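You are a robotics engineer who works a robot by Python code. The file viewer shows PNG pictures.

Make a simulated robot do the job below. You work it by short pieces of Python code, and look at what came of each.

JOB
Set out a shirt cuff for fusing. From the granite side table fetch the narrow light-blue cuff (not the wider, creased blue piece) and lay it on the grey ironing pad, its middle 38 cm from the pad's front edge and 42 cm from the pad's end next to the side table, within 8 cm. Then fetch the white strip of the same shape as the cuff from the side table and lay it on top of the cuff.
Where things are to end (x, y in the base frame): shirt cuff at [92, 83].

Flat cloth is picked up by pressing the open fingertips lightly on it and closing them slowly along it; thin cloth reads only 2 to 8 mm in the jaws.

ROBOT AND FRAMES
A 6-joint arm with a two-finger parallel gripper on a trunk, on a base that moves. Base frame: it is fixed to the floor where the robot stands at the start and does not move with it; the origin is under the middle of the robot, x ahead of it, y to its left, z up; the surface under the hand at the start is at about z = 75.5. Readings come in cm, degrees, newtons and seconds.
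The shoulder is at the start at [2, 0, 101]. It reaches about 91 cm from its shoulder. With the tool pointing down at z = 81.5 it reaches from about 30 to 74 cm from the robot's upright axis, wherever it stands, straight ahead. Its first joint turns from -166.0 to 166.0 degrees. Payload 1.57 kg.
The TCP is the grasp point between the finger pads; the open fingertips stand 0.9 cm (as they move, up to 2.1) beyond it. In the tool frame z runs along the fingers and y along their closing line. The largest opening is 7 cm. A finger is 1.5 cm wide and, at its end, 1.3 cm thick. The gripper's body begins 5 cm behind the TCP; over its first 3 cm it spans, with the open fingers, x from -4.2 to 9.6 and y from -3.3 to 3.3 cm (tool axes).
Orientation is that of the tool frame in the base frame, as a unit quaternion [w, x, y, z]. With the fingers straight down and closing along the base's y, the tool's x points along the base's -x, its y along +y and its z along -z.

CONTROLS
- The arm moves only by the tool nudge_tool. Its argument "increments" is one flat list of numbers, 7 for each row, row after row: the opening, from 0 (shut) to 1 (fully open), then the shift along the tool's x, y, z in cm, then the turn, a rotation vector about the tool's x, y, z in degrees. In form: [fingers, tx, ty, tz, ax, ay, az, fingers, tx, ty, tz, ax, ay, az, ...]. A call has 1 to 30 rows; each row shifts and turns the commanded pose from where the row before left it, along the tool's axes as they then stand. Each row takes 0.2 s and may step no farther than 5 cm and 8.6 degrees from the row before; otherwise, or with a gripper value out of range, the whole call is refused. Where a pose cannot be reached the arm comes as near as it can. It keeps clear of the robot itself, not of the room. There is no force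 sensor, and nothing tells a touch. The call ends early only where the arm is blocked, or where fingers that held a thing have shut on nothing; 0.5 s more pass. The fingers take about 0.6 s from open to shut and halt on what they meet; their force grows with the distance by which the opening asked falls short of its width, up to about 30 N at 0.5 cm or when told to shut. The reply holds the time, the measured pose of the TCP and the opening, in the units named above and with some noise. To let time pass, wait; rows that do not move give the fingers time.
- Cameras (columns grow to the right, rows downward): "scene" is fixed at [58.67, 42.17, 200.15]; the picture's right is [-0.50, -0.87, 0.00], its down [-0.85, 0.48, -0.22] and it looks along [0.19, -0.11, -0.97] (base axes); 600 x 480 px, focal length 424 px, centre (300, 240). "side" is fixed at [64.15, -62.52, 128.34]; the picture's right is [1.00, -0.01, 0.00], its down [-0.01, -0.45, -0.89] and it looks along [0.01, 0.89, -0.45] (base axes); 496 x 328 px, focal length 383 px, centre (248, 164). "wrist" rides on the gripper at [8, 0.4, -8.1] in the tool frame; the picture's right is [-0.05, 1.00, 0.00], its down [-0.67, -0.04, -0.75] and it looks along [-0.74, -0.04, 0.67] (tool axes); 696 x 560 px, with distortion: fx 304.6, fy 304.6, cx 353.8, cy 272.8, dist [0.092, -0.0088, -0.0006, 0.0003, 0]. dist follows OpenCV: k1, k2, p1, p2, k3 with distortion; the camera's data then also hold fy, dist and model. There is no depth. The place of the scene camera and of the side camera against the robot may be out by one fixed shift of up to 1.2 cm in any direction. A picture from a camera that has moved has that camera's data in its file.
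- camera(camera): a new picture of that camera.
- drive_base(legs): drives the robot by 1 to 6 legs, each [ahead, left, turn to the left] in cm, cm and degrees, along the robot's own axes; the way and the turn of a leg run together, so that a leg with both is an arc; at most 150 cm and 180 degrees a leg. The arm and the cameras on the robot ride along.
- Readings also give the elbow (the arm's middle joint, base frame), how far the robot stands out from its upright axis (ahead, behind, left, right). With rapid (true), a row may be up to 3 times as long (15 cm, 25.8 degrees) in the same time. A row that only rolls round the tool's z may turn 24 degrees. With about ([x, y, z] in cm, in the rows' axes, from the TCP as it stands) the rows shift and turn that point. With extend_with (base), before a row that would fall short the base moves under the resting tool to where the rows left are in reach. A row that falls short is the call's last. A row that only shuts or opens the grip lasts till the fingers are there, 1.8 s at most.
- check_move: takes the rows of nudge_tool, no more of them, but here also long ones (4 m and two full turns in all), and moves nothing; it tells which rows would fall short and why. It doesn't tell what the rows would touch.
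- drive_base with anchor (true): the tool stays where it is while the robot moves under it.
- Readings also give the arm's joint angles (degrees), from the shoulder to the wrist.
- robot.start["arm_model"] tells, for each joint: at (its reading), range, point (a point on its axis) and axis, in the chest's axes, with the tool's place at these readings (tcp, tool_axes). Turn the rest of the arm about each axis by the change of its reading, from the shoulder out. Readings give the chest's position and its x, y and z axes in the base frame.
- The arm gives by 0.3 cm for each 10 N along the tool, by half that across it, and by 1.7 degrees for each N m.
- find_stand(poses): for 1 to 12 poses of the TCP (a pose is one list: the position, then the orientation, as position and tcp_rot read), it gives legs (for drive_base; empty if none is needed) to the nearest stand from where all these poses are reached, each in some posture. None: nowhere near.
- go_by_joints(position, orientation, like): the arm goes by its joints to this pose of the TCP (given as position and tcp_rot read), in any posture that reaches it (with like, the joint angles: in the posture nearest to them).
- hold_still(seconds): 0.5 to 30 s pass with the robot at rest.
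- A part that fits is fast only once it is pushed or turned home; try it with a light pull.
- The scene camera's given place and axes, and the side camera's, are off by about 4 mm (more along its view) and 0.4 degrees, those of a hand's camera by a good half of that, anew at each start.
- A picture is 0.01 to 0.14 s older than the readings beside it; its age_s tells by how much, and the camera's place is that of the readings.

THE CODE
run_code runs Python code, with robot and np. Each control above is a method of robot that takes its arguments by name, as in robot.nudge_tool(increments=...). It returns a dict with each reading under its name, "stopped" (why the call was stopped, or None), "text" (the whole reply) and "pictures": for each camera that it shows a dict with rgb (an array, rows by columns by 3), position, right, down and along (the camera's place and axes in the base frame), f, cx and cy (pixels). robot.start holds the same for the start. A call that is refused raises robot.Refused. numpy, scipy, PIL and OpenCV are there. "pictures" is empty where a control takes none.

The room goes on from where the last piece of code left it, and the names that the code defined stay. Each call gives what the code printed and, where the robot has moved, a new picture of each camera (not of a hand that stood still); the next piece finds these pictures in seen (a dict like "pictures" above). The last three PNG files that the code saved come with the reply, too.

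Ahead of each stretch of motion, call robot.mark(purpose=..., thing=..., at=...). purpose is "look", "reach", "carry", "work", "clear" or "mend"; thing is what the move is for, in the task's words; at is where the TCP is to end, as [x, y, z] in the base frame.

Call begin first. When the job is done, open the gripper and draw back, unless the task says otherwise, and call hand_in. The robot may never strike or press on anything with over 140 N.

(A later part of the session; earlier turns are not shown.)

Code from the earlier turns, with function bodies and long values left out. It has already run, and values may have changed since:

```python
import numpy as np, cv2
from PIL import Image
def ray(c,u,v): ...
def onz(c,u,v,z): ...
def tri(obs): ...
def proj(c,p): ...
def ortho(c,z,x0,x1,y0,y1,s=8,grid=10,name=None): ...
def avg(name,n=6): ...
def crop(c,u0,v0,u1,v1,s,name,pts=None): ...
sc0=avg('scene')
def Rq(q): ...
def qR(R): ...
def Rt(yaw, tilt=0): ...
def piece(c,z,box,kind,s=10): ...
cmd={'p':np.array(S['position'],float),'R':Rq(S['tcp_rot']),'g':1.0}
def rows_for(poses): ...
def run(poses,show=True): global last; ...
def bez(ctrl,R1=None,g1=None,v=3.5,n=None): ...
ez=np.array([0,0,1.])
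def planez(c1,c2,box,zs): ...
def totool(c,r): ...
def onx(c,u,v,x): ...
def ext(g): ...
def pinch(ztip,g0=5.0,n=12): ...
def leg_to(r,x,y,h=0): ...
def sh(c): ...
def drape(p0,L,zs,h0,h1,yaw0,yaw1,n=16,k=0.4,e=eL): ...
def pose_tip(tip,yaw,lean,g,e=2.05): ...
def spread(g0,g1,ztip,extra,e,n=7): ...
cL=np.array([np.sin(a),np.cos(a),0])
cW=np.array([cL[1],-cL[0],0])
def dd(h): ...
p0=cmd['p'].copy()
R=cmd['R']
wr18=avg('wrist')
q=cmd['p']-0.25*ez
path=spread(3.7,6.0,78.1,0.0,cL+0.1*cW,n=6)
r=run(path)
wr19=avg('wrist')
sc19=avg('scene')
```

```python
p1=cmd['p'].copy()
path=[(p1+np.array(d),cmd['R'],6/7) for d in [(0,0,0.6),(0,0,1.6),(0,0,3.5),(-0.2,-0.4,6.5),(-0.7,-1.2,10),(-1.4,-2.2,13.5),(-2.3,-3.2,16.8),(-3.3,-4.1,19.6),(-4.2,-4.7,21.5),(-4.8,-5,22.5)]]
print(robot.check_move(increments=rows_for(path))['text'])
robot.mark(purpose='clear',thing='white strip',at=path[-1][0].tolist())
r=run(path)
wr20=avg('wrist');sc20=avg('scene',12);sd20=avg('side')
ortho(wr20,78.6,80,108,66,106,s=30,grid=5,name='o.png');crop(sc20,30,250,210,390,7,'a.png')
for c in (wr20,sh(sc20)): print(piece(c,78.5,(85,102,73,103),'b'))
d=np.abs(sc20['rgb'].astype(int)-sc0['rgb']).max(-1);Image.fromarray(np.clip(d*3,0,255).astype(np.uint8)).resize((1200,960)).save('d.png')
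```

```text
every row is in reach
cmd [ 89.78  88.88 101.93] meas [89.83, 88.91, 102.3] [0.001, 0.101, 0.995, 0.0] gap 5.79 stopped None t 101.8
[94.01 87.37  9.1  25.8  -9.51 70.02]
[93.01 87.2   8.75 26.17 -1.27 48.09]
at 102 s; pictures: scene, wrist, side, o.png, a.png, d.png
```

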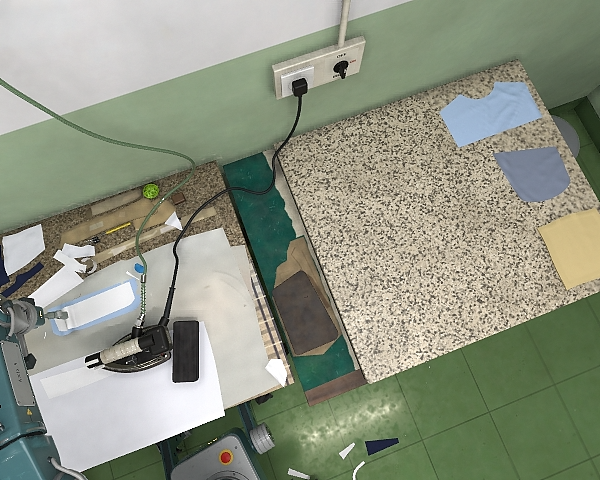

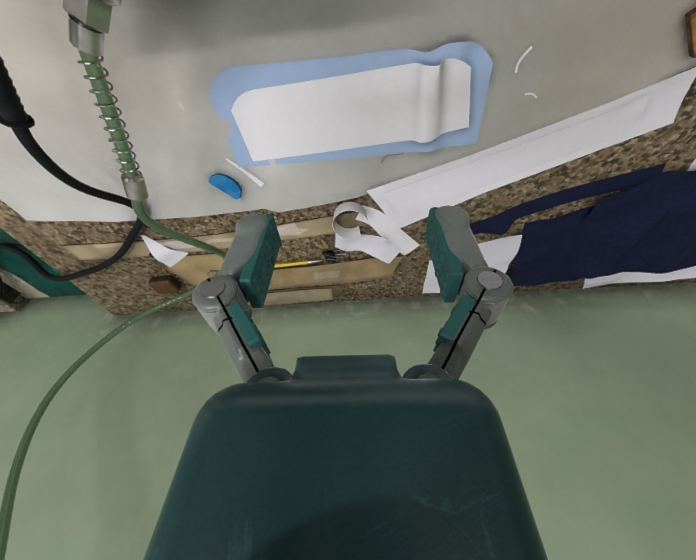

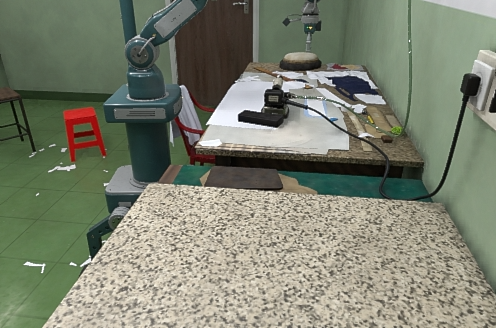

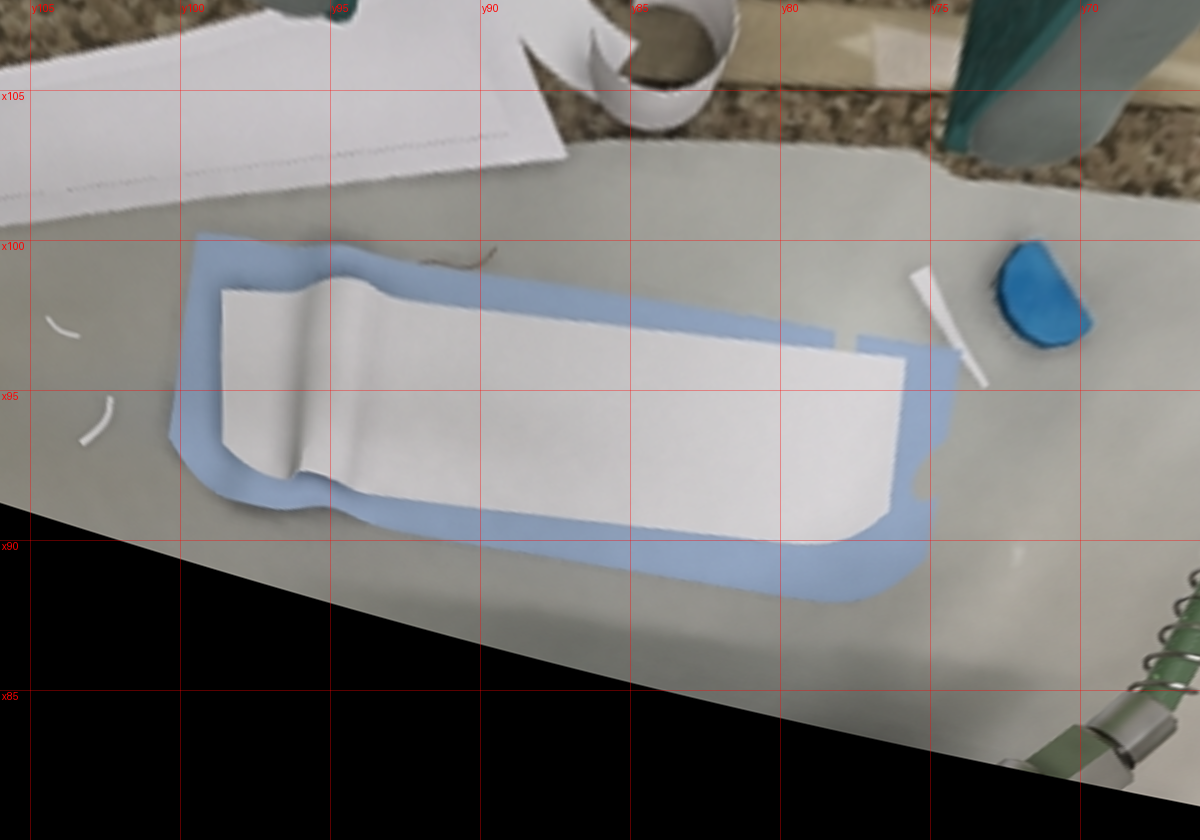

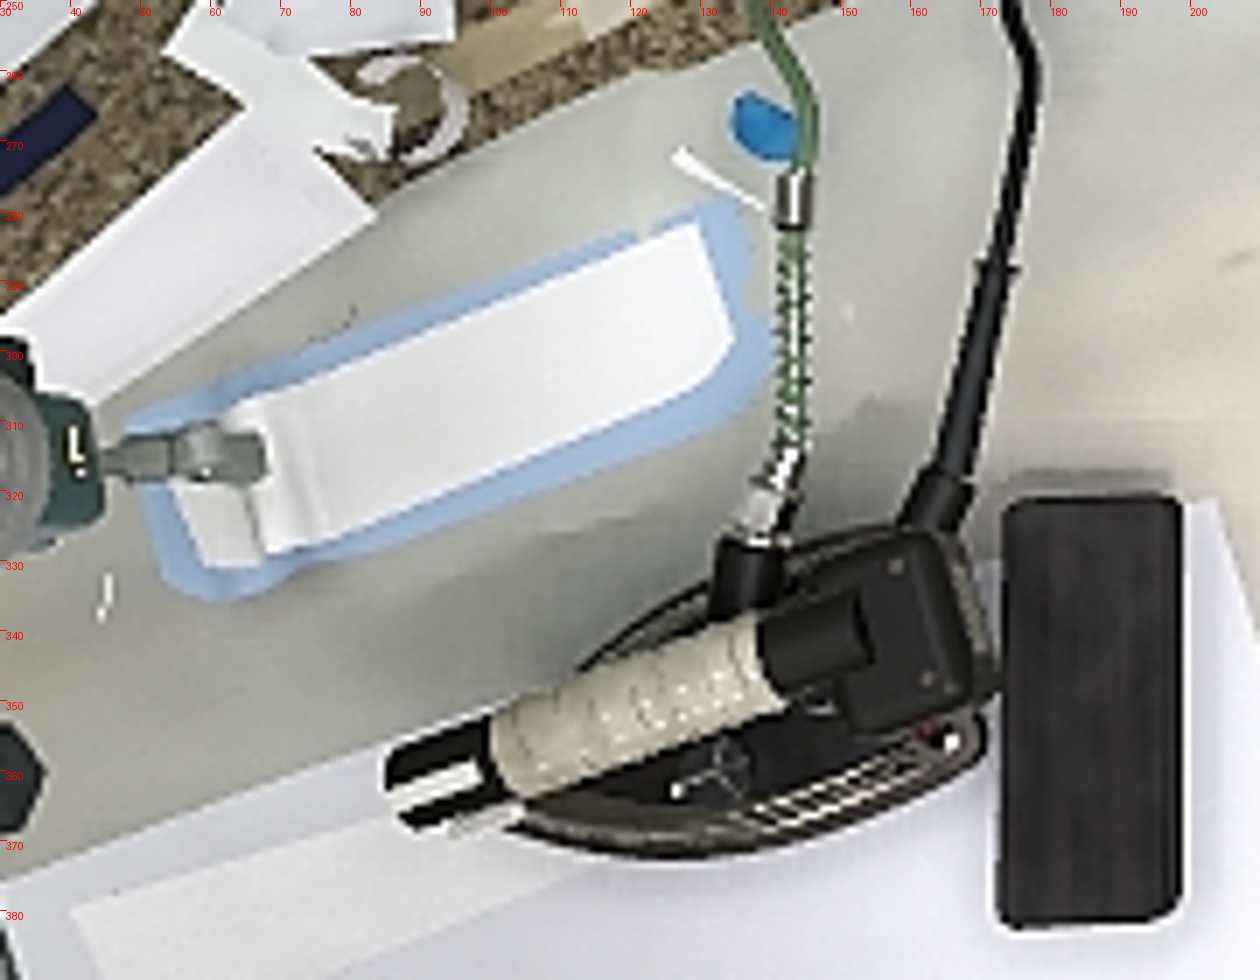

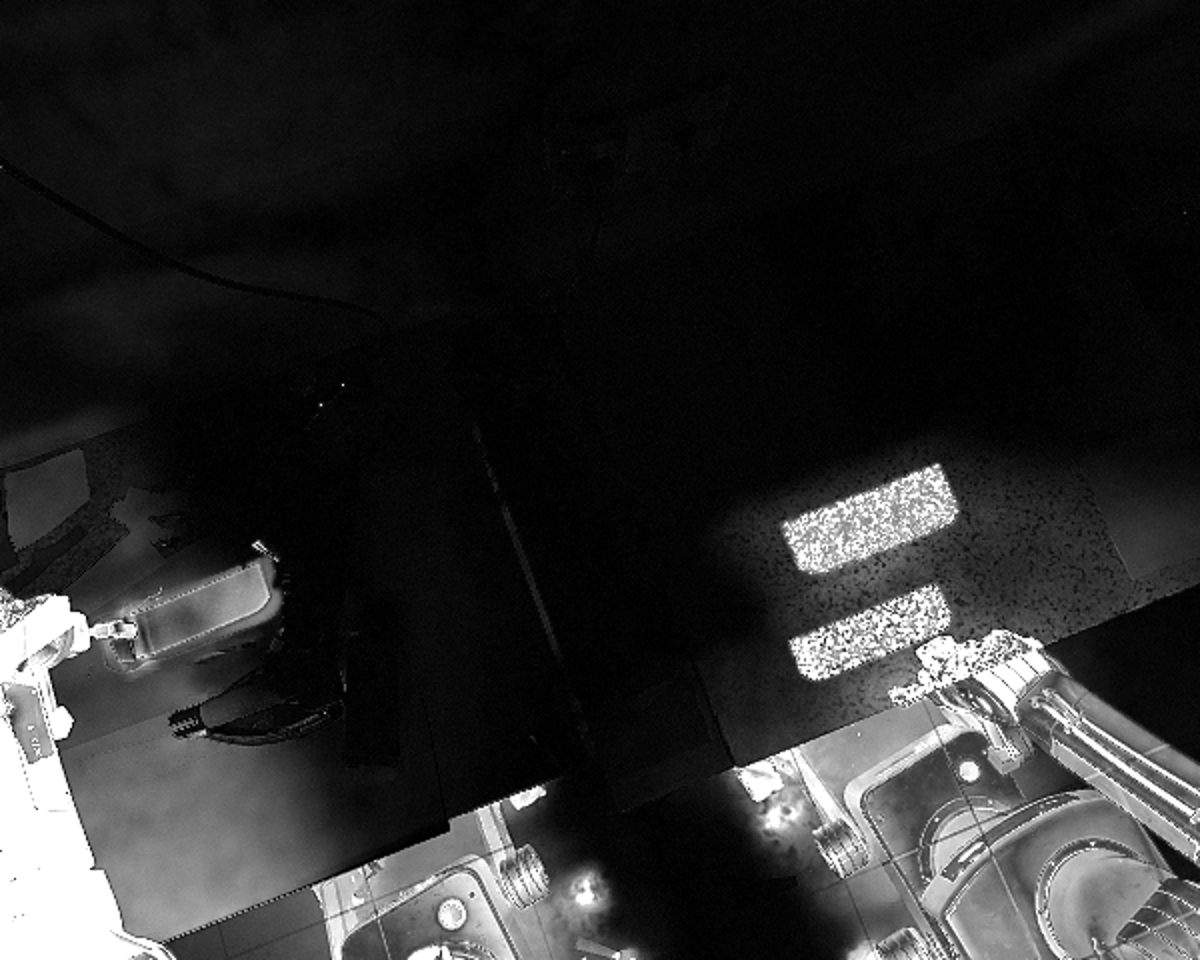

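Request:
hand_in()

```text
Handed in.
```

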